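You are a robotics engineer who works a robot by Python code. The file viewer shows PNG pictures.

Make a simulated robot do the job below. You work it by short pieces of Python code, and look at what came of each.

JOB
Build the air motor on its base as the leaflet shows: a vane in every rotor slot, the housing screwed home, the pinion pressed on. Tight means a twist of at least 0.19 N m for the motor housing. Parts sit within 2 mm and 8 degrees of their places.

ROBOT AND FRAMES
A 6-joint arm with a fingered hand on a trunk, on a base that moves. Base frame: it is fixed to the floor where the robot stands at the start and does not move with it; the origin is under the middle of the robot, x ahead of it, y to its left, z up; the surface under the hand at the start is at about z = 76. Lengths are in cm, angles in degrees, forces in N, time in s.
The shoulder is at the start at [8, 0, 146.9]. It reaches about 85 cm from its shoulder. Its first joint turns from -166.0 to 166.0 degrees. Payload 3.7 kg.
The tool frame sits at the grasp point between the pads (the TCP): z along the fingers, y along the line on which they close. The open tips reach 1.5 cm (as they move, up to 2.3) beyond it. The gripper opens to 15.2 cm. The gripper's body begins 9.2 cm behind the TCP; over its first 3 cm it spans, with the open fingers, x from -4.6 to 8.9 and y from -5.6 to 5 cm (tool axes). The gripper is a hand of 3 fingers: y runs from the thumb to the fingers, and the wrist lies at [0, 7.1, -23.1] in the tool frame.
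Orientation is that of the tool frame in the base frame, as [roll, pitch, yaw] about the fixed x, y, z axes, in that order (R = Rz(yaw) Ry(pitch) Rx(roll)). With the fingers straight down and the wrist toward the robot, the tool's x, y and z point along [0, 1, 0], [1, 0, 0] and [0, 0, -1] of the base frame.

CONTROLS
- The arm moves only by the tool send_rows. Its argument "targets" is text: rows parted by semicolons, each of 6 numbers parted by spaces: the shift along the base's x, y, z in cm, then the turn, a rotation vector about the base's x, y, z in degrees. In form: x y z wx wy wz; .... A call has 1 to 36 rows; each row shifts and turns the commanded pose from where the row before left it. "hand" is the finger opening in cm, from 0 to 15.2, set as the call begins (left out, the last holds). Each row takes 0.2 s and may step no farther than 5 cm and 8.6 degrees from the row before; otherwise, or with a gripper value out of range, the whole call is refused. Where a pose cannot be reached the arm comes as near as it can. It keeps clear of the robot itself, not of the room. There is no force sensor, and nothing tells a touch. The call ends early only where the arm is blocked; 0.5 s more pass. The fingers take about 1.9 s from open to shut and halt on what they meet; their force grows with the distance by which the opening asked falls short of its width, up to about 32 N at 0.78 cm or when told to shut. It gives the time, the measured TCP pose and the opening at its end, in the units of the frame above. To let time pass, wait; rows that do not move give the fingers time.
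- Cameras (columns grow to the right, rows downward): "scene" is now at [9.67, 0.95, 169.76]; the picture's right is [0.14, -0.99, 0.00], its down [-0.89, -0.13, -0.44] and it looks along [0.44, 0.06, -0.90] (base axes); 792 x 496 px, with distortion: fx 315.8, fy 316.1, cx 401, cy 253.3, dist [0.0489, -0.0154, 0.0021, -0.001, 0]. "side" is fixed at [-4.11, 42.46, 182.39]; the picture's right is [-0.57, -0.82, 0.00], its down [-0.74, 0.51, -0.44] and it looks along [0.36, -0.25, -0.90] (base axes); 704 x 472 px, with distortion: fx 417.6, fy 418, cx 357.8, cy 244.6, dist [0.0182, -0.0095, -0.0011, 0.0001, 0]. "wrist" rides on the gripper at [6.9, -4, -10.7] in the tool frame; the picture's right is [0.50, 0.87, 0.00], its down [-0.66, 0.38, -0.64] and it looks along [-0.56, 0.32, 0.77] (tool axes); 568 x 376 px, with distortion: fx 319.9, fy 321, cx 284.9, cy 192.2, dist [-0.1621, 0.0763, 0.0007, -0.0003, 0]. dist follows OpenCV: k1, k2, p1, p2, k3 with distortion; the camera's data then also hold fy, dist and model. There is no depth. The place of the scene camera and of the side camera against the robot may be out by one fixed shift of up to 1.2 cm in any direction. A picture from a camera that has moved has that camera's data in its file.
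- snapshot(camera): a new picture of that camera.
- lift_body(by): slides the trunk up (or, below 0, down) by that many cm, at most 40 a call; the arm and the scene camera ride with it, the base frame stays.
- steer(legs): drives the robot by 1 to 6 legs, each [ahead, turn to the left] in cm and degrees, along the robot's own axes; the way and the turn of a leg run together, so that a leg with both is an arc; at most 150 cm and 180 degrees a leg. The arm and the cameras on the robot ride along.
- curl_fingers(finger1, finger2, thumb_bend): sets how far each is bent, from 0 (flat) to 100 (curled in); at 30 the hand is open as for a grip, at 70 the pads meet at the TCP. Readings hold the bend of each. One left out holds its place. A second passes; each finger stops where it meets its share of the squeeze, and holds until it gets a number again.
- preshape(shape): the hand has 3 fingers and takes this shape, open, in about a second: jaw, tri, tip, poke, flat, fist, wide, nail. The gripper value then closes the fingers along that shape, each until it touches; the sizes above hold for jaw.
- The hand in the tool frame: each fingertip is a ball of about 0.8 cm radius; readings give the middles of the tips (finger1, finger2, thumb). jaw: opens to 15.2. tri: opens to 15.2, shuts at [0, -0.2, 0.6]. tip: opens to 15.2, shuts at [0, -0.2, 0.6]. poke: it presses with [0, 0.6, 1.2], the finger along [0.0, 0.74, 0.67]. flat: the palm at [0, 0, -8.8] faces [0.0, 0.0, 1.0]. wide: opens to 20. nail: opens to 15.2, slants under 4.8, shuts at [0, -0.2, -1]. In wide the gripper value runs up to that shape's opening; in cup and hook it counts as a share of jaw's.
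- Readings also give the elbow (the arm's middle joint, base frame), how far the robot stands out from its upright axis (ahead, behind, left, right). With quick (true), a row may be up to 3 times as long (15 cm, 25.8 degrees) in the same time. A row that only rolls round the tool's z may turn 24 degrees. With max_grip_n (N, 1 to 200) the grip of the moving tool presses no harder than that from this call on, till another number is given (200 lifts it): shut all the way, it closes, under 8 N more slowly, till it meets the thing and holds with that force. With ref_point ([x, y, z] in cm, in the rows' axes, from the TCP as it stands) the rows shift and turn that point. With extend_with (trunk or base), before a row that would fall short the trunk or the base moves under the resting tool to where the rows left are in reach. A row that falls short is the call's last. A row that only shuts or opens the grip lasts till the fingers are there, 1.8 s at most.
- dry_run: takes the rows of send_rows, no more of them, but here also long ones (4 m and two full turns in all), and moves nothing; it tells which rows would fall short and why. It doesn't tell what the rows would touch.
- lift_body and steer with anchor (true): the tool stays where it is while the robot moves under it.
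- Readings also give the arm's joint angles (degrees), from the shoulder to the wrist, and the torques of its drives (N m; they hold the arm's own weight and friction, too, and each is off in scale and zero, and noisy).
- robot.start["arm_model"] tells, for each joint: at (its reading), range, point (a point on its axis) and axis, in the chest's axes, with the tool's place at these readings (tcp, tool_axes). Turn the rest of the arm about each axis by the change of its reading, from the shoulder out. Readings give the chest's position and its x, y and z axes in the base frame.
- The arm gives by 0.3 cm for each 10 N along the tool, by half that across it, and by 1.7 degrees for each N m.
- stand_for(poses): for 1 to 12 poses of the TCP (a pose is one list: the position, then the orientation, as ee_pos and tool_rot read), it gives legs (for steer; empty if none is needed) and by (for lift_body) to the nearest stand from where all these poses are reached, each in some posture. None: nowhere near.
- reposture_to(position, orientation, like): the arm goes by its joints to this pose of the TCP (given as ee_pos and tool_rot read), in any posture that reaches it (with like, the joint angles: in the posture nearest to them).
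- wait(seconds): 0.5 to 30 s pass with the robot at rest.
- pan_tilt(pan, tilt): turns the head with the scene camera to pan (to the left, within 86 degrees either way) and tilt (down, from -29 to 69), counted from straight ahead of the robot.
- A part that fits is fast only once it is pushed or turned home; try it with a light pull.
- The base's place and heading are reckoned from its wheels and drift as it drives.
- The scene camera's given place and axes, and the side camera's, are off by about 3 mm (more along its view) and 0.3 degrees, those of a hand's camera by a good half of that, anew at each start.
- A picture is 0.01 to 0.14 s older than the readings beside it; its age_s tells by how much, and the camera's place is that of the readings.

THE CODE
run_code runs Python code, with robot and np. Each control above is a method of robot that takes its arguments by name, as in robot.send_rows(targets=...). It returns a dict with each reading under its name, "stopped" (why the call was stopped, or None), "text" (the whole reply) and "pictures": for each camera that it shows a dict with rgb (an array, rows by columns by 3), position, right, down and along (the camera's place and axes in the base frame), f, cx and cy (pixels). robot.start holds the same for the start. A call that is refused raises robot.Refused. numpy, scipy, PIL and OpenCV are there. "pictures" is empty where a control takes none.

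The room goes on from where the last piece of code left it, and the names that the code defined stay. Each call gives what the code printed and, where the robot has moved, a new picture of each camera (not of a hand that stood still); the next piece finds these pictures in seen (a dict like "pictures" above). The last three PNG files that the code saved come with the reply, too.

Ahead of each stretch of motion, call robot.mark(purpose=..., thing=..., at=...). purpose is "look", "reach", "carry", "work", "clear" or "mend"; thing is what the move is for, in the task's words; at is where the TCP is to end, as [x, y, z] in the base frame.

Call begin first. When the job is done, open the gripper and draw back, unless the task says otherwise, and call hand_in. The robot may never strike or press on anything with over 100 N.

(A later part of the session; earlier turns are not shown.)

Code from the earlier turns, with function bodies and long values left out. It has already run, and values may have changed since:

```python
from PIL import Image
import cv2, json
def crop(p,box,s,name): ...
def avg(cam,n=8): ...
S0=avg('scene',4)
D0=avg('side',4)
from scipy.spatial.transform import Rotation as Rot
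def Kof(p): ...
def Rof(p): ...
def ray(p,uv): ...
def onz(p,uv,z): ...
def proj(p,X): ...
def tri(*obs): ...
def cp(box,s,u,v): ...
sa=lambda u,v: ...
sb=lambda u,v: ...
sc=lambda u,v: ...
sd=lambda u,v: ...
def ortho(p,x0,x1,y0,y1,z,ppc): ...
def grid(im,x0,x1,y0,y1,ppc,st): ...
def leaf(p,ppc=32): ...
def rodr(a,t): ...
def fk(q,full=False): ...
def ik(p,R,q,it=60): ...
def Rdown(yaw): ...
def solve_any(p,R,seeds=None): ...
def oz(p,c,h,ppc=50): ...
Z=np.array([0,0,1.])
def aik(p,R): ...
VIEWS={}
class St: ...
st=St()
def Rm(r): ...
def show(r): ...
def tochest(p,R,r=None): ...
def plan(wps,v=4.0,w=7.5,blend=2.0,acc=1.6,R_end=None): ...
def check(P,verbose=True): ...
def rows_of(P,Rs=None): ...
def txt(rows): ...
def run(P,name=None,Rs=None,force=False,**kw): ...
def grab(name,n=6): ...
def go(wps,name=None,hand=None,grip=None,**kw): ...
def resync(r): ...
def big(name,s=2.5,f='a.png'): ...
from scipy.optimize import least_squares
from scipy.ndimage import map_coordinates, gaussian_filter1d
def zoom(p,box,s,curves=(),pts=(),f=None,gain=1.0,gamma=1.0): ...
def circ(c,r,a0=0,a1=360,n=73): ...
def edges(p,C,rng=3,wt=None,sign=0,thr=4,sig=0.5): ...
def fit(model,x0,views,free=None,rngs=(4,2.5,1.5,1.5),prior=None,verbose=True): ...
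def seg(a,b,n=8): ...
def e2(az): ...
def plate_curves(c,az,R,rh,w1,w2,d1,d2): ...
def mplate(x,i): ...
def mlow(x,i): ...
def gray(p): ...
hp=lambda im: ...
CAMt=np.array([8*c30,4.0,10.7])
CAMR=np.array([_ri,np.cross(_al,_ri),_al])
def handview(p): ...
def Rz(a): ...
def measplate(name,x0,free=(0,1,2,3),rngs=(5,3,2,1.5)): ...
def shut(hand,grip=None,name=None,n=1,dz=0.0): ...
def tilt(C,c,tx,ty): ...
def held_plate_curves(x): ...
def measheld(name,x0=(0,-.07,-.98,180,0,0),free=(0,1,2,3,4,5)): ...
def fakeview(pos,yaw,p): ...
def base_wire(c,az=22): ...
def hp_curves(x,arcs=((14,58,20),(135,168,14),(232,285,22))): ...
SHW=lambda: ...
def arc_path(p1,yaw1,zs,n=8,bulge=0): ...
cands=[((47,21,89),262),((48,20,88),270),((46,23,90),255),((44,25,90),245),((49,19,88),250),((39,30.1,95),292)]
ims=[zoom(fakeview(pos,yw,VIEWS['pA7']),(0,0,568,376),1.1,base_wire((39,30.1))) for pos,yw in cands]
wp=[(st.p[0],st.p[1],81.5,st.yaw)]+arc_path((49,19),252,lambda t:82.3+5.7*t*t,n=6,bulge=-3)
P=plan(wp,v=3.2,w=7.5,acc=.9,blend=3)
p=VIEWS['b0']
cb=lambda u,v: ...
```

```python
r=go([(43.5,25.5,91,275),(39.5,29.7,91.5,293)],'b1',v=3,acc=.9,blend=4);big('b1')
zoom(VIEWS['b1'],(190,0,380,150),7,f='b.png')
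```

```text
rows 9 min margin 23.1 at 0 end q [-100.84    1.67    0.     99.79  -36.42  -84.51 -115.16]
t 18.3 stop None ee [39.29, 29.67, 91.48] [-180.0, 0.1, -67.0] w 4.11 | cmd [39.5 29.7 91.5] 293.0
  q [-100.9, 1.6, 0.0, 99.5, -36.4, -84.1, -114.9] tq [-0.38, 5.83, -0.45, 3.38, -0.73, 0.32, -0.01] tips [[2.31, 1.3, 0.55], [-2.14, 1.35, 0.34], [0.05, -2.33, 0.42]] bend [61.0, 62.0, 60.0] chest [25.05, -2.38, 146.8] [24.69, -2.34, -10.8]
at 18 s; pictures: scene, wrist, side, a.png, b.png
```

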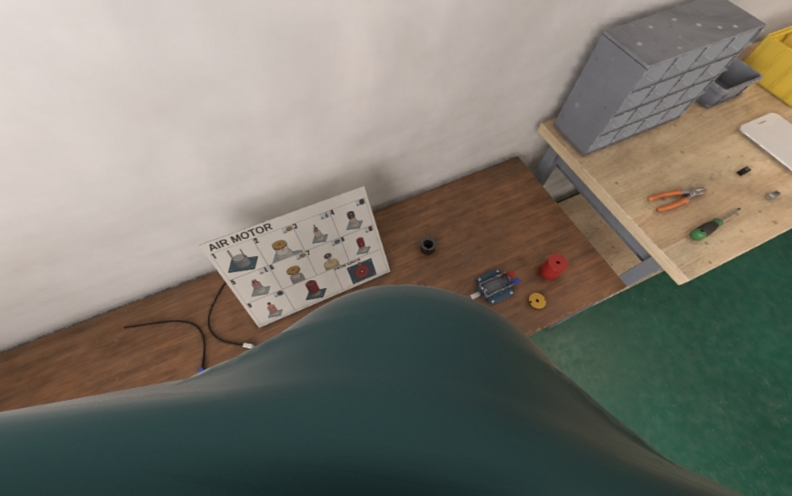

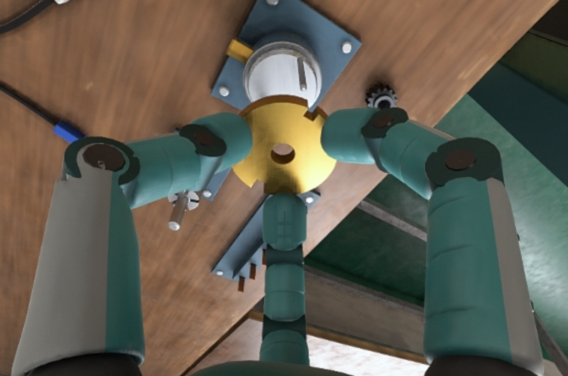

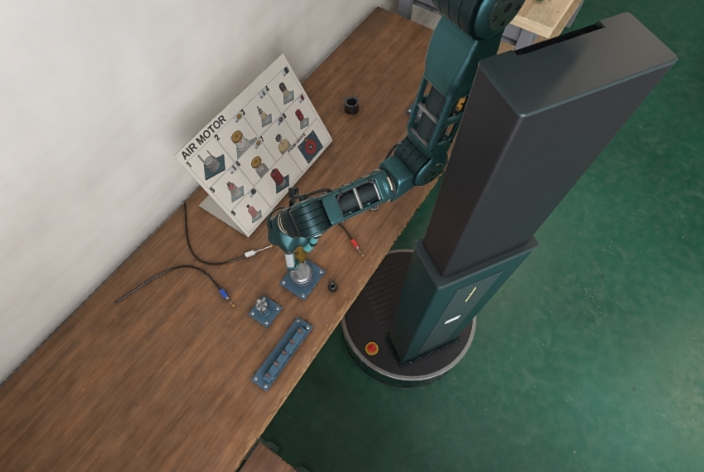

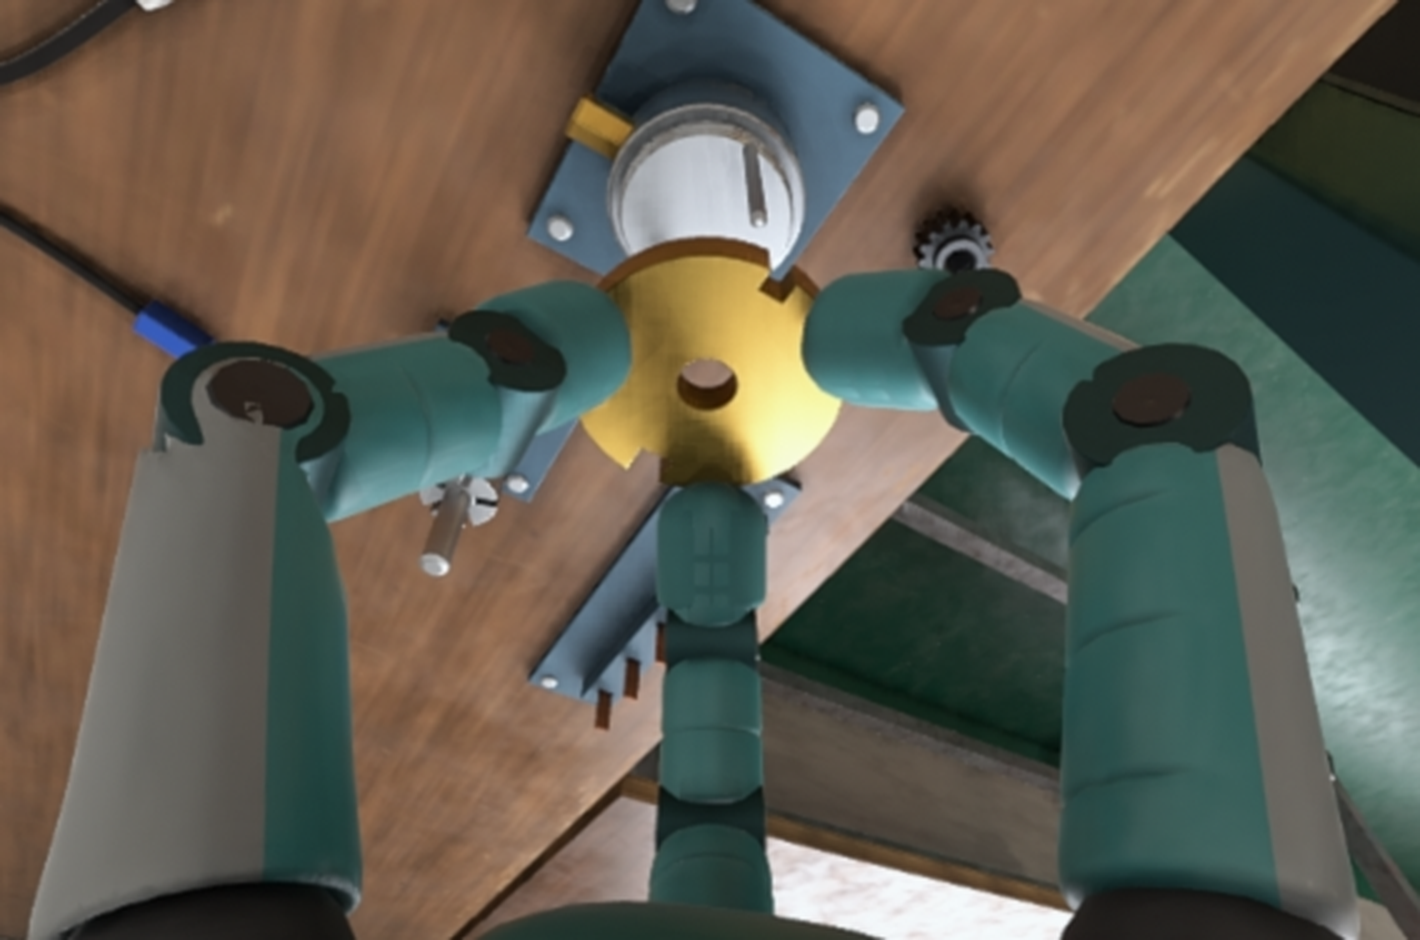

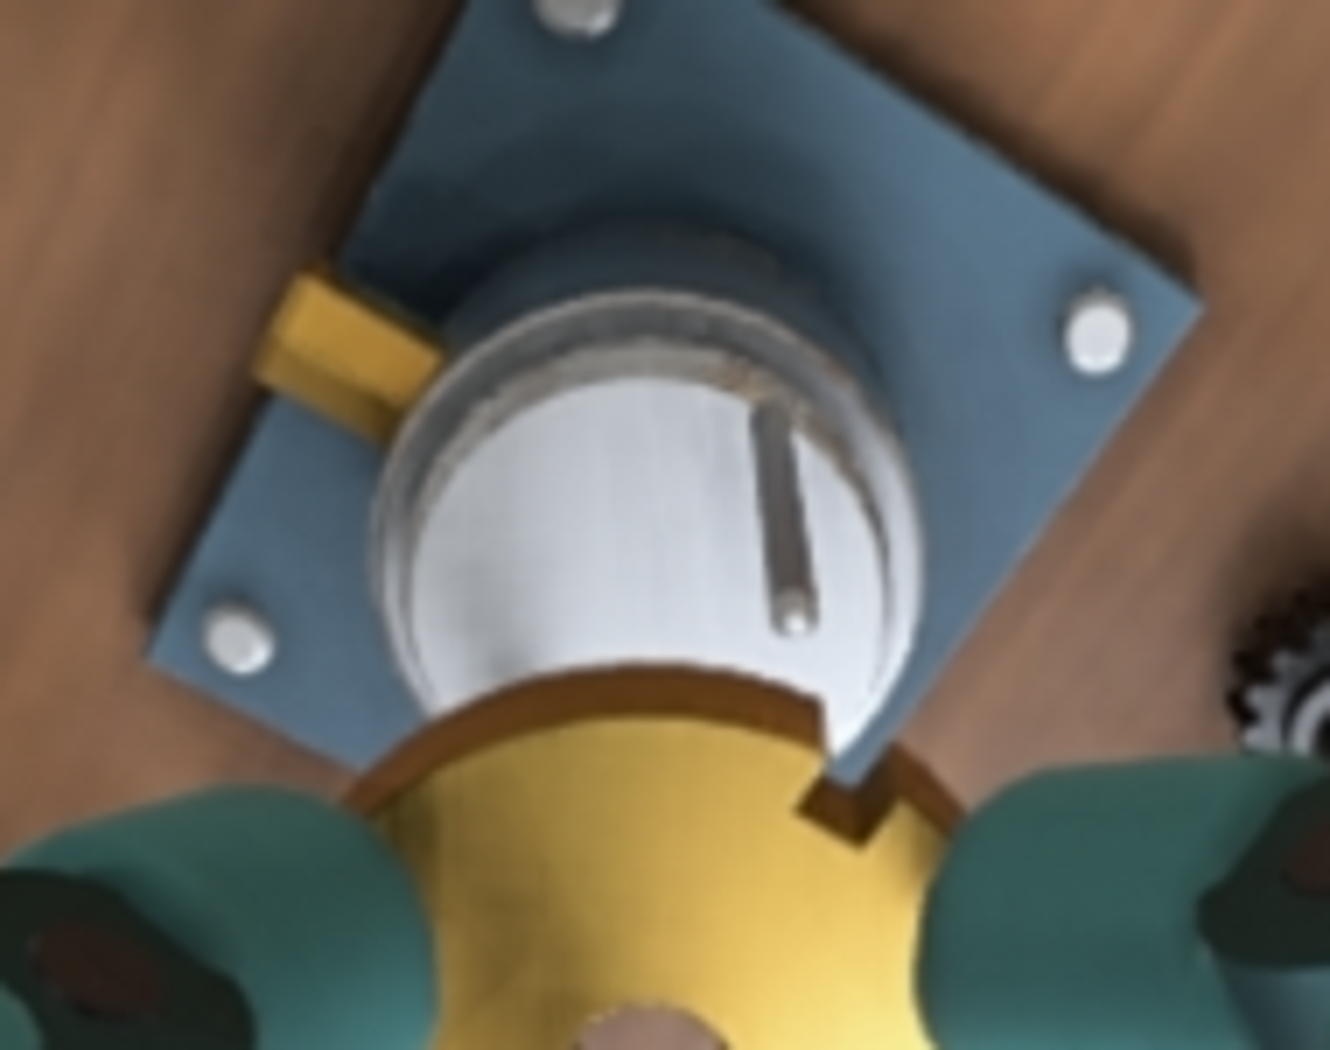

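```python
from scipy.ndimage import binary_dilation,binary_opening,binary_closing
def posed(p,d):
    """view with pose correction d=(dx,dy,dz,rx,ry,rz) in world axes about the camera"""
    q=dict(p);R=Rot.from_rotvec(np.radians(d[3:6])).as_matrix();q['position']=np.array(p['position'])+d[:3];q['right'],q['down'],q['along']=Rof(p)@R.T;return q
def tealmask(p):
    im=p['rgb'].astype(float);R,G,B=im[...,0],im[...,1],im[...,2]
    m=(G>R*1.25+4)&(G>B*0.93)
    return binary_dilation(binary_opening(m,iterations=2),iterations=3)
def polymask(p,pts,grow=2):
    m=np.zeros(p['rgb'].shape[:2],np.uint8);cv2.fillConvexPoly(m,cv2.convexHull(np.round(proj(p,pts)).astype(np.int32)),1);return binary_dilation(m>0,iterations=grow)
def sil(p,c,r,z0,z1,n=12):
    d=np.array([c[0],c[1],0])-[p['position'][0],p['position'][1],0];D=np.linalg.norm(d);d/=D;t=np.array([-d[1],d[0],0]);s=r/D
    return [seg(np.array([c[0],c[1],z0])+r*(k*t*np.sqrt(1-s*s)-d*s),np.array([c[0],c[1],z1])+r*(k*t*np.sqrt(1-s*s)-d*s),n) for k in(1,-1)]
def camaz(p,c): return np.degrees(np.arctan2(p['position'][1]-c[1],p['position'][0]-c[0]))
def hidden(p,C,cyls):
    """points of C hidden by vertical cylinders (cx,cy,r,z0,z1)"""
    o=np.array(p['position']);h=np.zeros(len(C),bool)
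    for cx,cy,r,z0,z1 in cyls:
        t=np.linspace(0.004,.75,150)[None,:,None];X=C[:,None]+t*(o-C)[:,None]
        h|=((np.hypot(X[...,0]-cx,X[...,1]-cy)<r)&(X[...,2]>z0)&(X[...,2]<z1)).any(1)
    return h
def dfit(model,X,free,views,pose_sd=(.06,.1),rngs=(5,3,2,1.5),prior=None,verbose=True,D=None,posefree=None):
    """model(X,view,i)->list of (curve,kw); kw may hold 'occ' (cylinders) ; views may hold 'mask'"""
    X=dict(X);nv=len(views);D=np.zeros((nv,6)) if D is None else np.array(D,float);pf=[] if pose_sd is None else (list(range(nv)) if posefree is None else posefree)
    def unpack(z):
        Y=dict(X);Y.update(zip(free,z));E=D.copy();E[pf]=z[len(free):].reshape(-1,6);return Y,E
    for rg in rngs:
        obs=[]
        for i,p in enumerate(views):
            q=posed(p,D[i]);o=[]
            for C,kw in model(X,q,i):
                kw=dict(kw);occ=kw.pop('occ',None);wg=kw.pop('w',1.);nm=kw.pop('nomask',False);e,n,g=edges(q,C,rg,**kw);ok=g>0
                if 'mask' in p and not nm:
                    ij=np.clip(np.round(proj(q,C)).astype(int),0,[p['rgb'].shape[1]-1,p['rgb'].shape[0]-1]);ok&=~p['mask'][ij[:,1],ij[:,0]]
                if occ: ok&=~hidden(q,C,occ)
                o.append((e,n,ok,wg))
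            obs.append(o)
        def res(z,split=False):
            Y,E=unpack(z);out=[]
            for i,p in enumerate(views):
                q=posed(p,E[i]);cs=model(Y,q,i);uv=proj(q,np.vstack([C for C,_ in cs]));k=0
                for (C,kw),(e,n,ok,wg) in zip(cs,obs[i]):
                    out.append(wg*((uv[k:k+len(C)]-e)*n).sum(1)[ok]);k+=len(C)
            a=np.concatenate(out);fs=max(.25,rg/6);b=np.sign(a)*fs*np.sqrt(np.log1p((a/fs)**2))
            if split: return a,out
            pr=[b/.5]
            if pf: pr.append((E[pf]/np.repeat(pose_sd,3)).ravel())
            if prior: pr.append(np.atleast_1d(prior(Y)))
            return np.concatenate(pr)
        s=least_squares(res,np.r_[[X[k] for k in free],D[pf].ravel()],max_nfev=25);X,D=unpack(s.x)
    a,out=res(s.x,True);sd=np.sqrt(np.diag(np.linalg.pinv(s.jac.T@s.jac)))
    if verbose:
        print('n',len(a),'med %.3f'%np.median(np.abs(a)),' '.join('%s=%.3f(%.3f)'%(k,X[k],e) for k,e in zip(free,sd)))
        if pf: print(' D',np.round(D,3).tolist())
    dfit.obs=obs;dfit.D=D;dfit.out=out
    return X
def dshow(model,X,views,i,box,s,f=None,**kw):
    q=posed(views[i],dfit.D[i]);pts=[e for o in dfit.obs[i] for e in o[0][o[2]]]
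    return zoom(q,box,s,[C for C,_ in model(X,q,i)],pts,f,**kw)
def baseplate_curves(X,p,occ):
    u,v=e2(X['az']);c=np.array([X['x'],X['y'],X['zp']]);a,b=X['a'],X['b'];o=[]
    for n,t,h,l in((u,v,a,b),(-u,v,a,b),(v,u,b,a),(-v,u,b,a)):
        near=(np.array(p['position'])-c-n*h)@n>0
        o.append((seg(c+n*h-t*(l-.3),c+n*h+t*(l-.3),30),dict(wt=(-.7,0,.7),thr=2.5,occ=occ)))
    return o
def mbase(X,p,i):
    u,v=e2(X['az']);c=np.array([X['x'],X['y'],0]);ca=camaz(p,c)
    p1_=c+v*X['d1'];p2_=c-v*X['d2'];inl=c+u*3.8
    occ=[(c[0],c[1],X['Rs']+.15,76,X['zt']+.1),(inl[0],inl[1],1.3,77,79),(*p1_[:2],.4,80,85.6),(*p2_[:2],.3,80,85.6)]
    o=baseplate_curves(X,p,occ)
    o.append((circ(c+[0,0,X['zt']],X['Rt'],ca,ca+360,70),dict(wt=(.1,.3,.6),thr=5,occ=[(*p2_[:2],.33,80.05,85.6),(*p1_[:2],.4,80.05,85.6)])))
    for pc,r,zt in((p1_,X['r1'],85.0),(p2_,X['r2'],84.2)):
        o+=[(C,dict(thr=3)) for C in sil(p,pc,r,X['zt']+.3,zt,16)]
    return o
HP=dict(x=.012,y=.133,z=-1.481,az=178.87)
def setmask(name,held=None):
    p=VIEWS[name];m=tealmask(p)
    if held is not None: m|=polymask(handview(p),held,2)
    p['mask']=m;return p
heldpts=np.vstack([circ([.012,.133,-1.48],2.55),circ([.012,.133,-2.19],2.55)])
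vs=[setmask('b0',heldpts),setmask('b1',heldpts)]
XB=dict(x=39.5,y=29.75,az=22,zp=76.5,a=4.3,b=5.0,zt=80.0,Rt=2.45,Rs=2.9,d1=2.22,d2=2.3,r1=.27,r2=.18)
dfit.D=np.zeros((2,6));dfit.obs=[[],[]]
dshow(mbase,XB,vs,0,(305,155,415,320),6,'a.png');dshow(mbase,XB,vs,1,(190,0,380,150),6,'b.png');
```

```text
at 18 s; pictures: a.png, b.png
```

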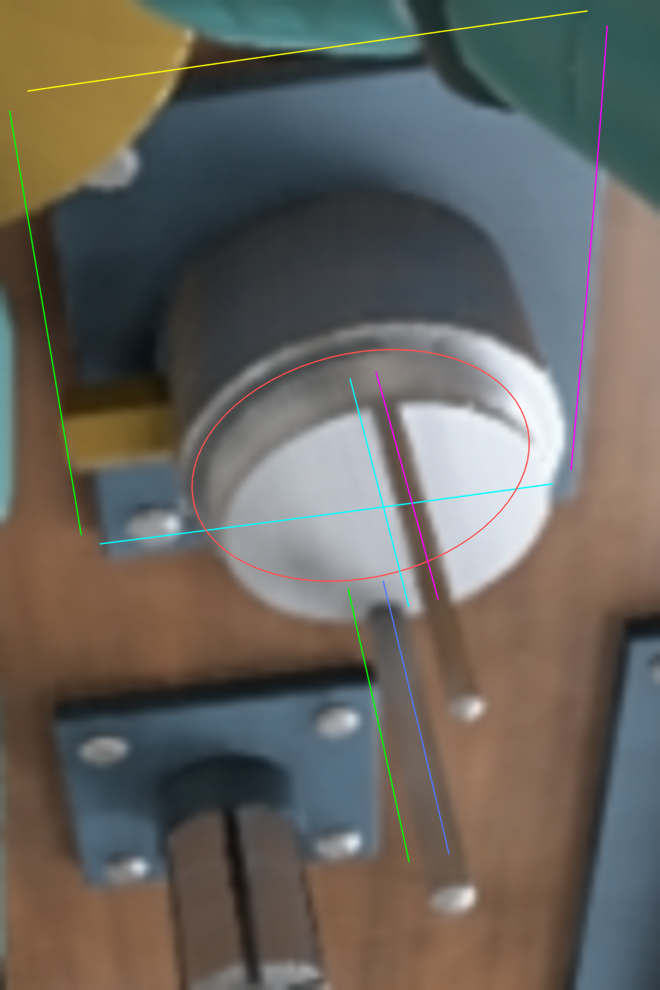

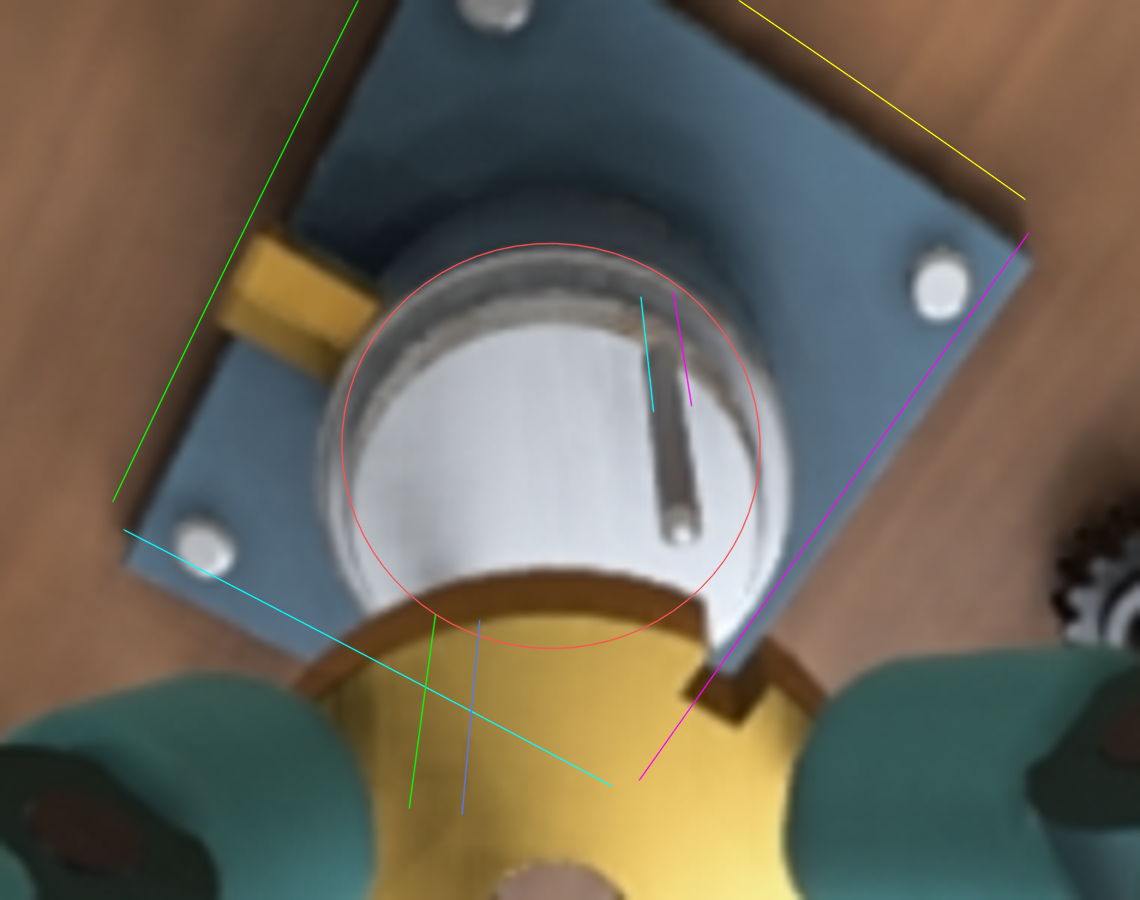

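```python
z0=lambda u,v:cp((305,155),6,u,v);z1=lambda u,v:cp((190,0),6,u,v)
A,B=vs
for n,a,b in [('thin top',z0(467,708),z1(681,531)),('scr FL',z0(155,524),z1(206,549)),('scr FR',z0(112,165),z1(497,8)),('corner FL',z0(107,555),z1(126,567)),('thin foot',z0(385,408),z1(660,352)),('rotor top',cp((305,255),11,517,1040),cb(435,564)),('rack fl',cb(1013,828),cb(549,682)),('rot nl',cp((305,255),11,620,450),cb(517,484))]:
    print(n,*tri((A,a),(B,b)))
```

```text
thin top [39.81 28.04 85.37] [0.06 0.06]
scr FL [40.46 35.2  76.47] [0.06 0.06]
scr FR [43.45 27.66 76.47] [0.06 0.06]
corner FL [40.96 36.38 76.28] [0.08 0.08]
thin foot [39.92 27.94 80.52] [0.04 0.04]
rotor top [36.43 43.12 84.31] [0.04 0.04]
rack fl [22.4  53.55 76.28] [0.04 0.04]
rot nl [33.45 44.42 76.55] [0.05 0.05]
at 18 s; pictures: none, as the robot has not moved
```

```python
def mbase(X,p,i):
    u,v=e2(X['az']);c=np.array([X['x'],X['y'],0]);ca=camaz(p,c);zt=X['zt']
    p1_=c+v*X['d1'];p2_=c-v*X['d2'];inl=c+u*3.8
    occ=[(c[0],c[1],X['Rs']+.15,76,zt+.1),(inl[0],inl[1],1.3,77,79.2),(*p1_[:2],.4,zt,85.9),(*p2_[:2],.3,zt,85.6)]
    o=baseplate_curves(X,p,occ)
    o.append((circ(c+[0,0,zt],X['Rt'],ca,ca+360,70),dict(wt=(.1,.3,.6),thr=5,occ=[(*p2_[:2],.33,zt+.05,85.6),(*p1_[:2],.4,zt+.05,85.9)])))
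    for pc,r,z in((p1_,X['r1'],85.2),(p2_,X['r2'],84.9)):
        o+=[(C,dict(thr=3)) for C in sil(p,pc,r,zt+.4,z,16)]
    return o
XB=dict(x=39.02,y=30.12,az=21.7,zp=76.3,a=4.2,b=5.0,zt=80.55,Rt=2.42,Rs=2.85,d1=2.22,d2=2.3,r1=.25,r2=.16)
XB=dfit(mbase,XB,['x','y','az','zp','a','b','zt','Rt','d1','d2','r1','r2'],vs,rngs=(3,2,1.5,1.2))
dshow(mbase,XB,vs,0,(305,155,415,320),7,'a.png');dshow(mbase,XB,vs,1,(190,0,380,150),7,'b.png');
```

```text
n 284 med 0.092 x=38.993(0.081) y=30.122(0.096) az=21.978(0.154) zp=76.497(0.174) a=4.200(0.030) b=4.995(0.036) zt=80.546(0.147) Rt=2.352(0.017) d1=2.221(0.111) d2=2.281(0.026) r1=0.291(0.011) r2=0.187(0.005)
 D [[-0.027, -0.017, 0.03, -0.021, 0.078, 0.027], [0.027, 0.017, -0.03, 0.032, 0.008, -0.005]]
at 18 s; pictures: a.png, b.png
```

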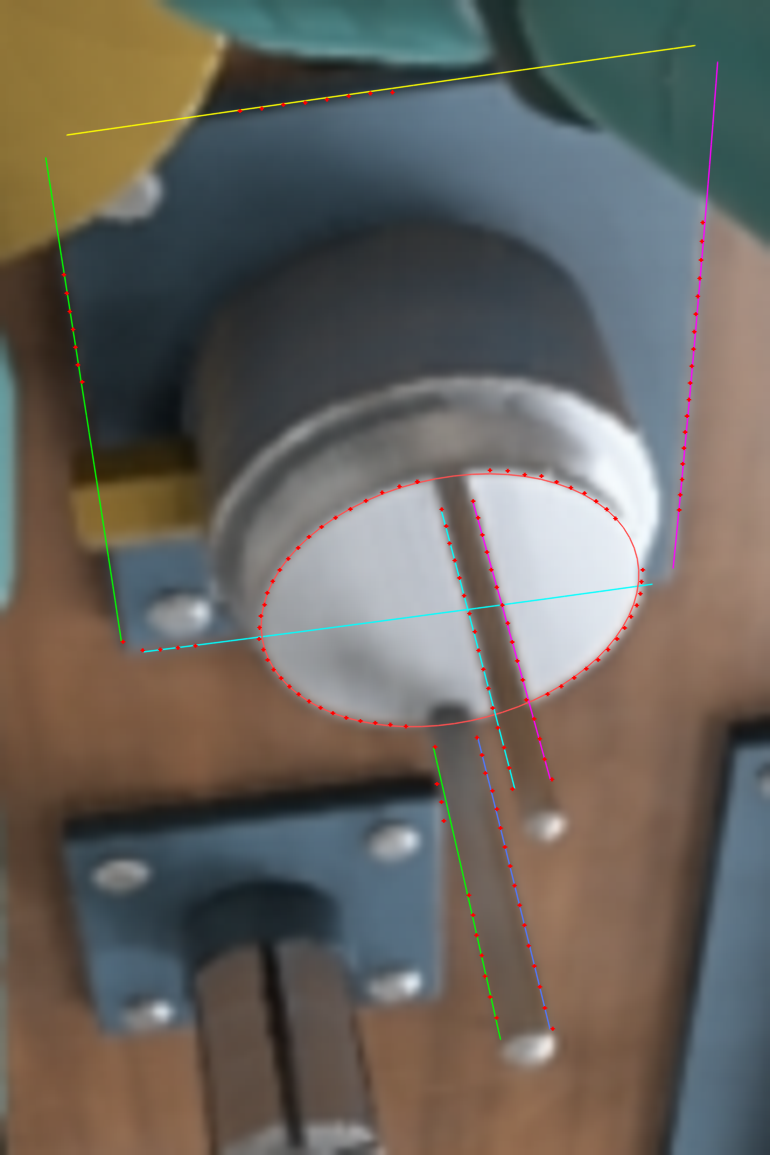

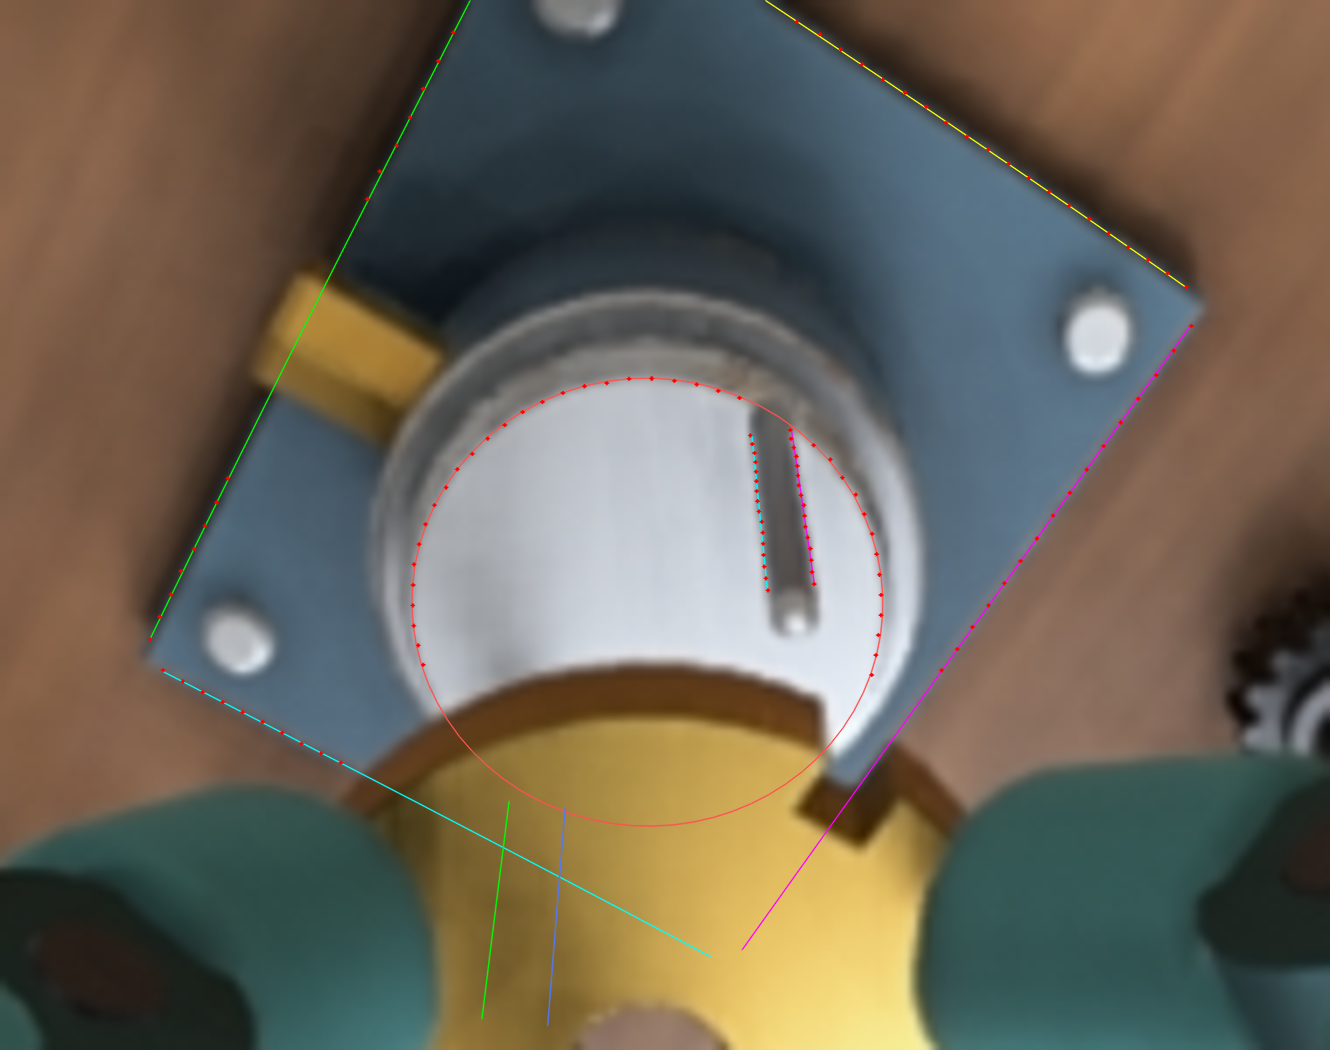

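```python
def axis_z(p,uv,c):
    o,d=ray(p,uv);t=((np.array(c[:2])-o[:2])@d[:2])/(d[:2]@d[:2]);return o+t*d
u_,v_=e2(XB['az']);cB=np.array([XB['x'],XB['y'],0])
A_=posed(A,dfit.D[0]);B_=posed(B,dfit.D[1])
print('thick top',axis_z(A_,z0(453,898),cB+v_*2.22),'thin top',axis_z(A_,z0(467,708),cB-v_*2.29))
XB.update(a=4.2,b=5.0,d1=2.21,d2=2.29)
def hand_from(q):
    R=Rof(q).T@CAMR;return np.array(q['position'])-R@CAMt,R
def locate(name,model=None,X=None,rngs=(3,2,1.5,1.2),sd=(.3,.12),D0=None):
    p=VIEWS[name];model=model or mbase;X=X or XB
    dfit(model,X,[],[p],pose_sd=sd,rngs=rngs,D=D0);q=posed(p,dfit.D[0]);p['q']=q;hp_,R=hand_from(q)
    e=Rot.from_matrix(R).as_euler('xyz',True);print(' hand',np.round(hp_,3).tolist(),e,'minus cmd',np.round(hp_-p['cmd'][0],3).tolist(),'dyaw %.2f'%((e[2]-p['cmd'][1]+180)%360-180))
    return hp_,R
def rescale(c,k): return CAMt+(np.array(c)-CAMt)*k
def heldplate(name,x0=(0.012,.133,-1.48,178.9,0,0),k=.995,free=(0,1,2,3)):
    b=fit(lambda x,i:hp_curves(x),x0,[handview(VIEWS[name])],free=free,rngs=(2,1.5,1.5));return rescale(b[:3],k),b[3],b
def align(name,c,azh,tgt,taz):
    """world error of a held point c (hand frame) against target xy, and azimuth error"""
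    hp_,R=hand_from(VIEWS[name]['q']);w=hp_+R@c;a=R@e2(azh)[0];ea=(taz-np.degrees(np.arctan2(a[1],a[0]))+180)%360-180
    e=np.array(tgt[:2])-w[:2];print(' part at',np.round(w,3).tolist(),'err',np.round(e,3).tolist(),'az err %.2f'%ea);return w,e,ea
locate('b0');locate('b1');c,azh,b=heldplate('b1');heldplate('b1',free=range(6))
w,e,ea=align('b1',c,azh,cB,XB['az']+90)
```

```text
thick top [38.16 32.18 85.37] thin top [39.84 27.99 85.43]
n 153 med 0.099 
 D [[-0.027, -0.038, 0.067, -0.042, 0.054, 0.008]]
 hand [48.786, 19.045, 87.974] [  -0.4   -0.  -108.2] minus cmd [-0.214, 0.045, -0.026] dyaw -0.20
n 132 med 0.091 
 D [[0.037, 0.003, -0.031, 0.061, 0.027, 0.009]]
 hand [39.311, 29.626, 91.38] [ -0.08   0.12 -66.94] minus cmd [-0.189, -0.074, -0.12] dyaw 0.06
n 116 med res 0.149 x [-0.08, 0.081, -1.594, 178.71, 0.0, 0.0] sd [0.005, 0.004, 0.009, 0.119]
n 116 med res 0.132 x [-0.053, 0.106, -1.539, 178.917, -0.066, -0.839] sd [0.013, 0.008, 0.022, 0.11, 0.178, 0.236]
 part at [39.383, 29.709, 89.848] err [-0.39, 0.412] az err 0.21
at 18 s; pictures: none, as the robot has not moved
```

```python
ims=[]
for n in ['pA7','b0','b1']:
    h=handview(VIEWS[n]);x=np.array([0.012,.133,-1.481,178.87,0,0]);cs=[C for C,_ in hp_curves(x)]+[circ([.012,.133,-2.19],2.526,10,58,20)]
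    ims.append(zoom(h,(225,85,345,200),7.5,cs))
for im,f in zip(ims,'abc'): Image.fromarray(im).save(f+'.png')
```

```text
at 18 s; pictures: a.png, b.png, c.png
```

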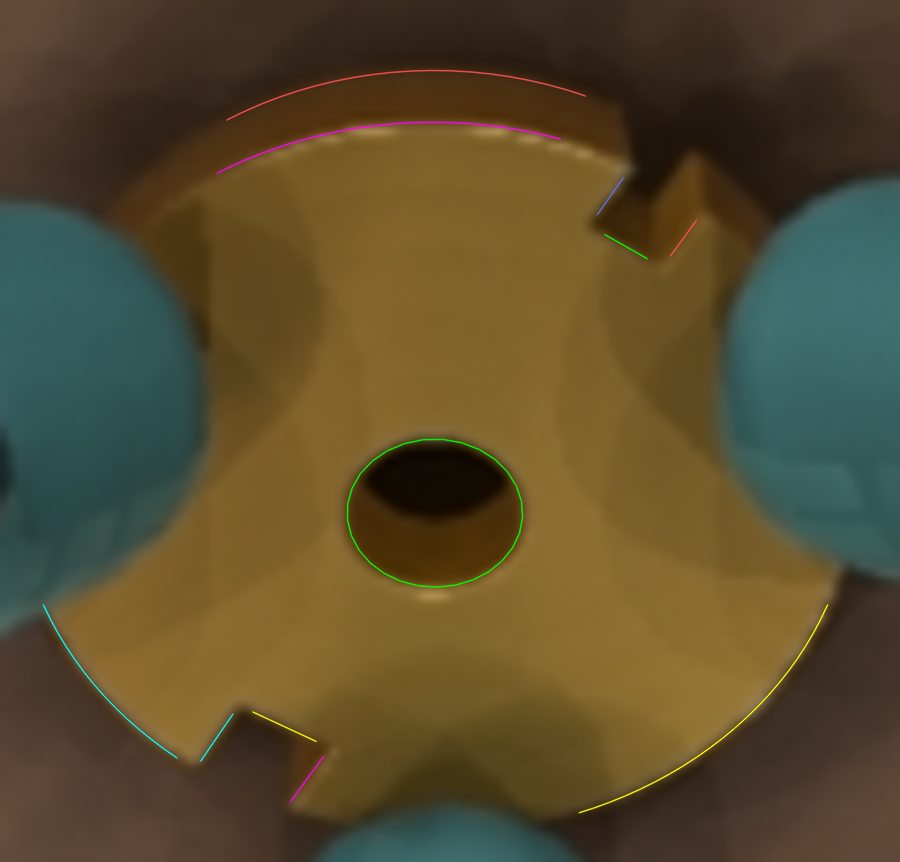

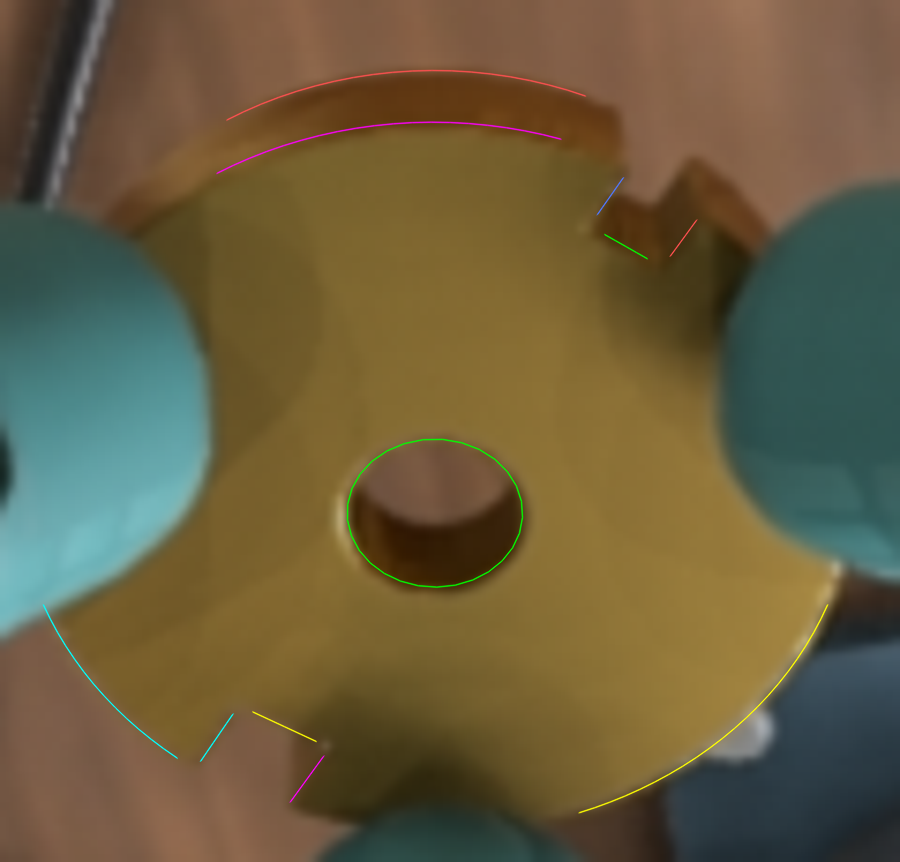

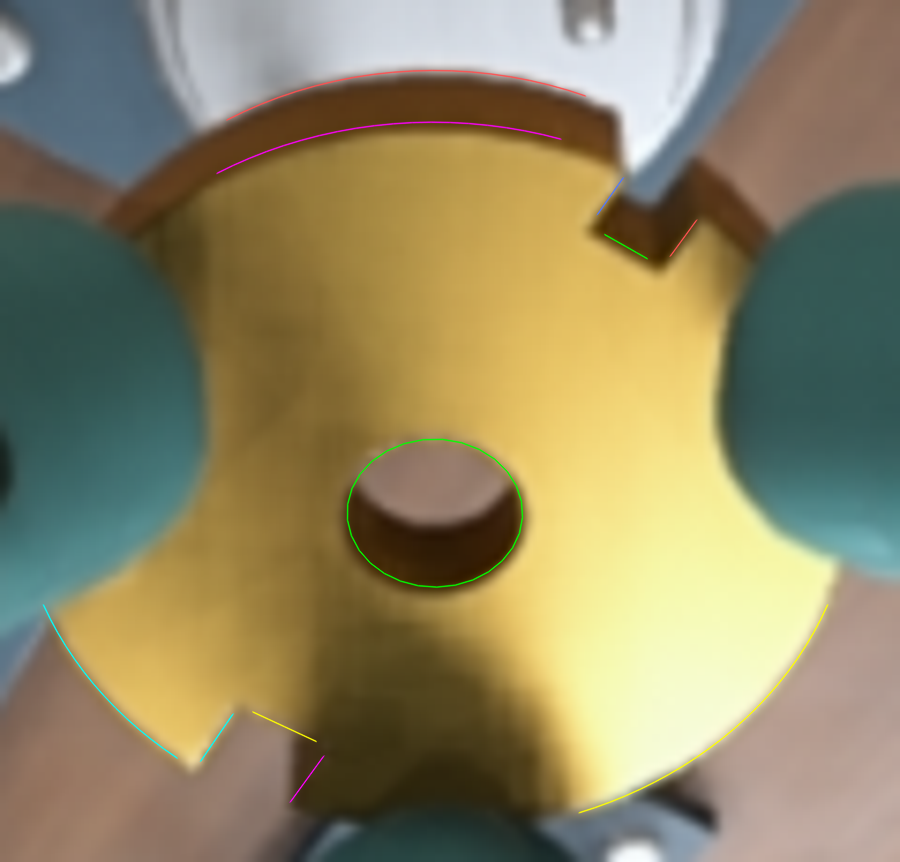

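```python
def linim(p):
    if 'lin' not in p or p.get('linid')!=id(p['rgb']):
        p['lin']=255*(p['rgb']/255.)**2.2;p['linid']=id(p['rgb'])
    return p['lin']
_LC={}
def edges(p,C,rng=3,wt=None,sign=0,thr=4,sig=0.5):
    uv=proj(p,C);t=np.gradient(uv,axis=0);t/=np.linalg.norm(t,axis=1)[:,None]+1e-12;n=np.stack([t[:,1],-t[:,0]],1)
    key=id(p['rgb'])
    if key not in _LC: _LC[key]=(p['rgb'],p['rgb'].astype(float),255*(p['rgb']/255.)**2.2)
    s=np.arange(-rng-3,rng+3.01,.25);gs=[]
    for im in _LC[key][1:]:
        pr=0
        for o in (-.6,0,.6):
            G=uv[:,None]+s[None,:,None]*n[:,None]+o*t[:,None]
            pr=pr+np.stack([map_coordinates(im[...,k],[G[...,1],G[...,0]],order=1,mode='nearest') for k in range(3)],-1)/3
        gs.append(gaussian_filter1d(pr,sig*4,axis=1,order=1)*4)
    d,dl=gs;i=np.arange(len(uv))
    g=np.linalg.norm(d,axis=2) if wt is None else d@np.array(wt,float)
    if wt is not None: g=np.abs(g) if sign==0 else g*sign
    g=np.where(np.abs(s)<=rng+.01,g,-1e9);k=np.clip(g.argmax(1),1,len(s)-2)
    ok=(g[i,k-1]>-1e8)&(g[i,k+1]>-1e8)&(g[i,k]>thr)&(uv[:,0]>2)&(uv[:,0]<im.shape[1]-3)&(uv[:,1]>2)&(uv[:,1]<im.shape[0]-3);st_=g[i,k]
    dirn=dl[i,k];gl=(dl*dirn[:,None]).sum(2);gl=np.where(np.abs(s[None]-s[k][:,None])<=1.26,gl,-1e12);k=np.clip(gl.argmax(1),1,len(s)-2)
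    a,b,c=gl[i,k-1],gl[i,k],gl[i,k+1];ok&=(a>-1e11)&(c>-1e11)
    off=s[k]+np.where(ok,.25*.5*(a-c)/(a-2*b+c-1e-12),0)
    return uv+off[:,None]*n,n,np.where(ok,st_,0)
def rim(p,c,R,z,up,ch,a0,a1,n,hole=False):
    """silhouette of a chamfered rim: per point the more exposed of its two circles"""
    a=np.radians(np.linspace(a0,a1,n));e=np.stack([np.cos(a),np.sin(a),0*a],1);sg=-1 if hole else 1
    P0=np.array([c[0],c[1],z])+R*e;v=P0-p['position'];t=np.cross(Z,e);nn=np.cross(t,v);nn*=np.sign(nn@Z*up+sg*(nn*e).sum(1))[:,None]
    w=(np.abs(nn[:,2])>np.abs((nn*e).sum(1)))[:,None]
    return P0-np.where(w,sg*ch*e,up*ch*Z)
def mpl(X,p,i):
    s=str(i) if 'x'+str(i) in X else ''
    c=np.array([X['x'+s],X['y'+s],X['z'+s]]);az=X['az'+s];ca=camaz(p,c);R=X['R'];ch=X['ch'];zb=c[2]-X['t'];u,v=e2(az);K=dict(thr=3);o=[]
    def arcs(a0,a1,z,up,R,hole=False):
        A_=np.arange(a0,a1,3. if not hole else 8.);C=rim(p,c,R,z,up,ch,A_[0],A_[-1],len(A_),hole);return C,A_
    kk=np.round(ca/2)*2 if 'ca' not in p else p['ca']
    o.append((rim(p,c,R,c[2],1,ch,kk+82,kk+278,66),dict(thr=3,occ=[(*(c+u*2.5)[:2],.55,c[2]-.1,c[2]+.12),(*(c-u*2.5)[:2],.5,c[2]-.1,c[2]+.12)])))
    o.append((rim(p,c,R,zb,-1,ch,kk-55,kk+55,40),dict(thr=2,occ=[(*(c+u*2.5)[:2],.55,zb-.1,zb+.12),(*(c-u*2.5)[:2],.5,zb-.1,zb+.12)])))
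    o.append((rim(p,c,X['rh'],c[2],1,ch,kk-50,kk+50,10,True),K));o.append((rim(p,c,X['rh'],zb,-1,ch,kk+130,kk+230,10,True),K))
    for sg,w,d in((1,X['w1'],X['n1']),(-1,X['w2'],X['n2'])):
        for nrm,a,b in((-v,c+sg*u*(d+.1)+v*w/2,c+sg*u*(R-.12)+v*w/2),(v,c+sg*u*(d+.1)-v*w/2,c+sg*u*(R-.12)-v*w/2),(sg*u,c+sg*u*d+v*(w/2-.1),c+sg*u*d-v*(w/2-.1))):
            front=(np.array(p['position'])-a)@nrm>0
            o.append((seg(a,b,5)-(nrm*ch*.5 if front else Z*ch*.5),dict(thr=3,w=.5 if front else 1)))
    if 'tx'+s in X: o=[(tilt(C,c,X['tx'+s],X['ty'+s]),k) for C,k in o]
    return o
XP=dict(R=2.51,ch=.03,t=.7,rh=.53,w1=.67,w2=.48,n1=1.88,n2=2.07)
def hv(name,ca=30):
    h=handview(VIEWS[name]);h['mask']=tealmask(h);h['ca']=ca;return h
for n,x0 in [('pA1',(-.14,-.226,-3.78,179.9)),('pA2',(.05,.035,-.995,180.3)),('pA4',(0,-.07,-.98,179.8)),('pA7',(.01,.13,-1.48,178.9)),('b0',(.01,.13,-1.48,178.9)),('b1',(.01,.13,-1.48,178.9))]:
    X=dict(XP,x=x0[0],y=x0[1],z=x0[2],az=x0[3]);h=hv(n);print(n,end=' ');X=dfit(mpl,X,['x','y','z','az','t','rh','w1','w2','n1','n2'],[h],pose_sd=None,rngs=(2,1.5,1.2))
dshow(mpl,X,[h],0,(225,85,345,200),8,'a.png')
XB2=dfit(mbase,XB,['x','y','az','zp','a','b','zt','Rt','d1','d2','r1','r2'],vs,rngs=(2,1.5,1.2))
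```

```text
pA1 n 124 med 0.072 x=-0.088(0.024) y=-0.189(0.014) z=-3.667(0.034) az=179.929(0.249) t=0.737(0.044) rh=0.531(0.013) w1=0.667(0.028) w2=0.490(0.025) n1=1.873(0.017) n2=2.074(0.027)
pA2 n 127 med 0.103 x=0.098(0.023) y=0.065(0.013) z=-0.911(0.027) az=180.393(0.230) t=0.752(0.037) rh=0.527(0.013) w1=0.683(0.026) w2=0.482(0.022) n1=1.874(0.016) n2=2.085(0.024)
pA4 n 125 med 0.101 x=0.058(0.022) y=-0.037(0.012) z=-0.887(0.023) az=179.802(0.257) t=0.750(0.037) rh=0.520(0.013) w1=0.676(0.030) w2=0.477(0.023) n1=1.866(0.016) n2=2.073(0.024)
pA7 n 109 med 0.077 x=0.081(0.030) y=0.171(0.016) z=-1.368(0.035) az=178.905(0.256) t=0.717(0.049) rh=0.512(0.016) w1=0.671(0.029) w2=0.463(0.025) n1=1.871(0.016) n2=2.066(0.026)
b0 n 106 med 0.099 x=0.065(0.034) y=0.151(0.018) z=-1.381(0.040) az=178.599(0.272) t=0.750(0.054) rh=0.523(0.018) w1=0.596(0.032) w2=0.500(0.025) n1=1.898(0.021) n2=2.043(0.028)
b1 n 107 med 0.085 x=0.029(0.034) y=0.147(0.019) z=-1.422(0.039) az=178.743(0.336) t=0.805(0.058) rh=0.545(0.019) w1=0.666(0.045) w2=0.497(0.022) n1=1.876(0.021) n2=2.050(0.028)
n 286 med 0.090 x=38.992(0.081) y=30.134(0.097) az=22.191(0.162) zp=76.525(0.174) a=4.185(0.030) b=4.956(0.036) zt=80.518(0.150) Rt=2.350(0.017) d1=2.306(0.113) d2=2.290(0.027) r1=0.295(0.010) r2=0.198(0.005)
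 D [[-0.027, -0.012, 0.009, 0.001, 0.052, 0.024], [0.027, 0.012, -0.009, 0.058, -0.044, -0.003]]
at 18 s; pictures: a.png
```

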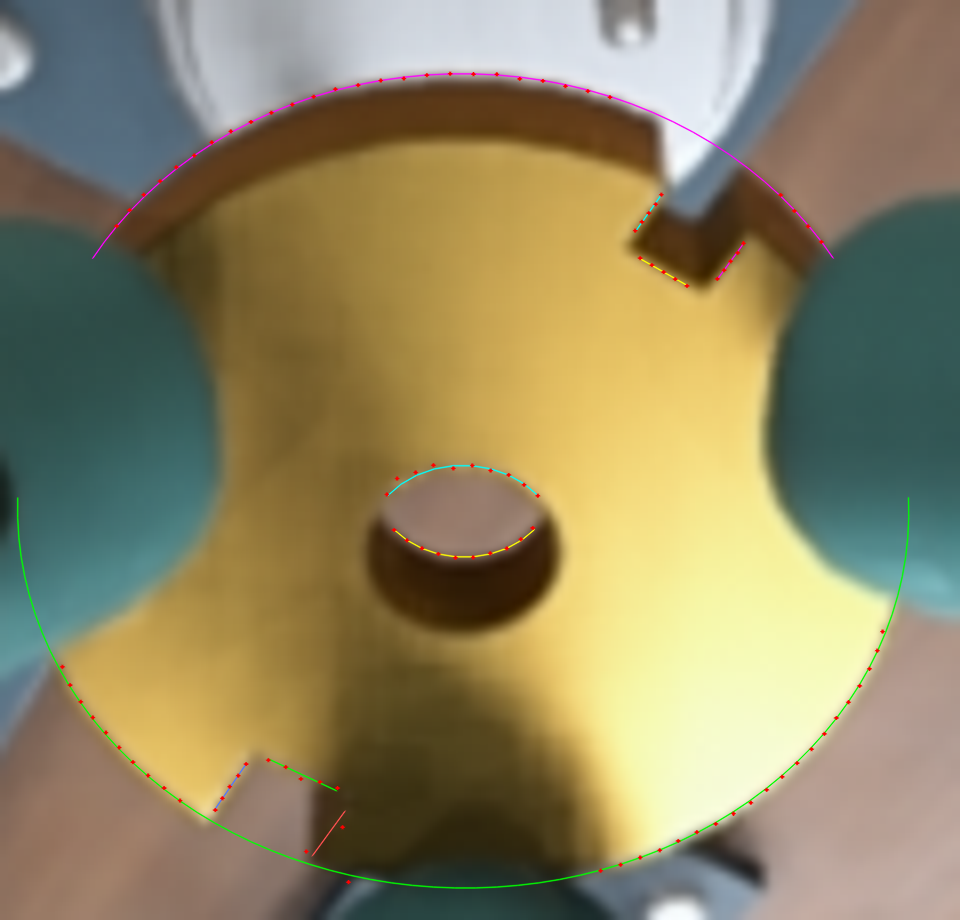

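```python
XP=dict(R=2.5,ch=.03,t=.75,rh=.53,w1=.675,w2=.48,n1=1.862,n2=2.062)
XB=dict(XB2);XB.update(d1=2.2,d2=2.3,r1=.295,r2=.198)
XB=dfit(mbase,XB,['x','y','az','zp','a','b','zt','Rt'],vs,rngs=(1.5,1.2),prior=lambda Y:[(Y['a']-4.19)/.02,(Y['b']-4.98)/.02])
cB=np.array([XB['x'],XB['y'],0])
def heldplate(name,X0,free=('x','y','z','az'),rngs=(2,1.5,1.2)):
    X=dfit(mpl,dict(XP,**X0),list(free),[hv(name)],pose_sd=None,rngs=rngs);return {k:X[k] for k in free}
Hs=[heldplate(n,dict(x=.08,y=.16,z=-1.34,az=178.8)) for n in('pA5','pA7','b0','b1')]
HP={k:np.mean([h[k] for h in Hs]) for k in Hs[0]};print(HP)
locate('b1');cH=np.array([HP['x'],HP['y'],HP['z']]);w,e,ea=align('b1',cH,HP['az'],cB,XB['az']+90)
zc=st.p[2]+(85.4+.4+.75-w[2])
r=go([(st.p[0]+e[0],st.p[1]+e[1],zc,st.yaw+ea)],'b2',v=1.5,acc=.6)
setmask('b2',heldpts);locate('b2');heldplate('b2',HP);w,e,ea=align('b2',cH,HP['az'],cB,XB['az']+90)
locate('b2');dshow(mbase,XB,[VIEWS['b2']],0,(190,0,380,150),7,'a.png');
```

```text
n 286 med 0.097 x=38.973(0.057) y=30.169(0.057) az=22.089(0.126) zp=76.467(0.083) a=4.194(0.012) b=4.974(0.014) zt=80.459(0.074) Rt=2.355(0.009)
 D [[-0.026, -0.019, -0.0, -0.003, 0.024, 0.044], [0.026, 0.019, 0.0, 0.077, -0.041, -0.023]]
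n 109 med 0.106 x=0.094(0.010) y=0.181(0.006) z=-1.328(0.018) az=178.826(0.202)
n 109 med 0.108 x=0.087(0.010) y=0.174(0.006) z=-1.343(0.017) az=178.829(0.202)
n 105 med 0.165 x=0.090(0.010) y=0.166(0.008) z=-1.335(0.019) az=178.733(0.305)
n 106 med 0.119 x=0.087(0.010) y=0.176(0.007) z=-1.339(0.018) az=178.823(0.203)
{'x': np.float64(0.0895476127327343), 'y': np.float64(0.17427826964277685), 'z': np.float64(-1.3361361953255195), 'az': np.float64(178.80278198082863)}
n 132 med 0.094 
 D [[0.032, 0.017, -0.001, 0.083, -0.028, -0.019]]
 hand [39.318, 29.648, 91.405] [ -0.02   0.12 -66.97] minus cmd [-0.182, -0.052, -0.095] dyaw 0.03
 part at [39.512, 29.636, 90.068] err [-0.539, 0.532] az err 0.26
rows 5 min margin 31.1 at 0 end q [-101.8     2.55    0.     91.12  -37.29  -78.68 -109.87]
t 19.5 stop None ee [38.88, 30.28, 88.03] [-180.0, 0.1, -67.1] w 4.11 | cmd [38.96 30.23 87.98] 293.3
  q [-101.7, 2.5, 0.0, 90.9, -37.3, -78.6, -109.5] tq [-0.62, 6.31, -0.53, 2.99, -0.72, 0.4, 0.0] tips [[2.31, 1.3, 0.55], [-2.14, 1.35, 0.34], [0.05, -2.33, 0.42]] bend [61.0, 62.0, 60.0] chest [25.04, -2.37, 146.8] [24.69, -2.34, -10.8]
n 119 med 0.088 
 D [[0.062, -0.088, 0.027, 0.043, -0.006, -0.026]]
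 hand [38.879, 30.156, 87.959] [ -0.06   0.15 -67.07] minus cmd [-0.082, -0.076, -0.023] dyaw -0.33
n 109 med 0.120 x=0.088(0.010) y=0.177(0.006) z=-1.337(0.017) az=178.829(0.216)
 part at [39.071, 30.144, 86.622] err [-0.099, 0.024] az err 0.35
n 119 med 0.088 
 D [[0.062, -0.088, 0.027, 0.043, -0.006, -0.026]]
 hand [38.879, 30.156, 87.959] [ -0.06   0.15 -67.07] minus cmd [-0.082, -0.076, -0.023] dyaw -0.33
at 20 s; pictures: scene, wrist, side, a.png
```

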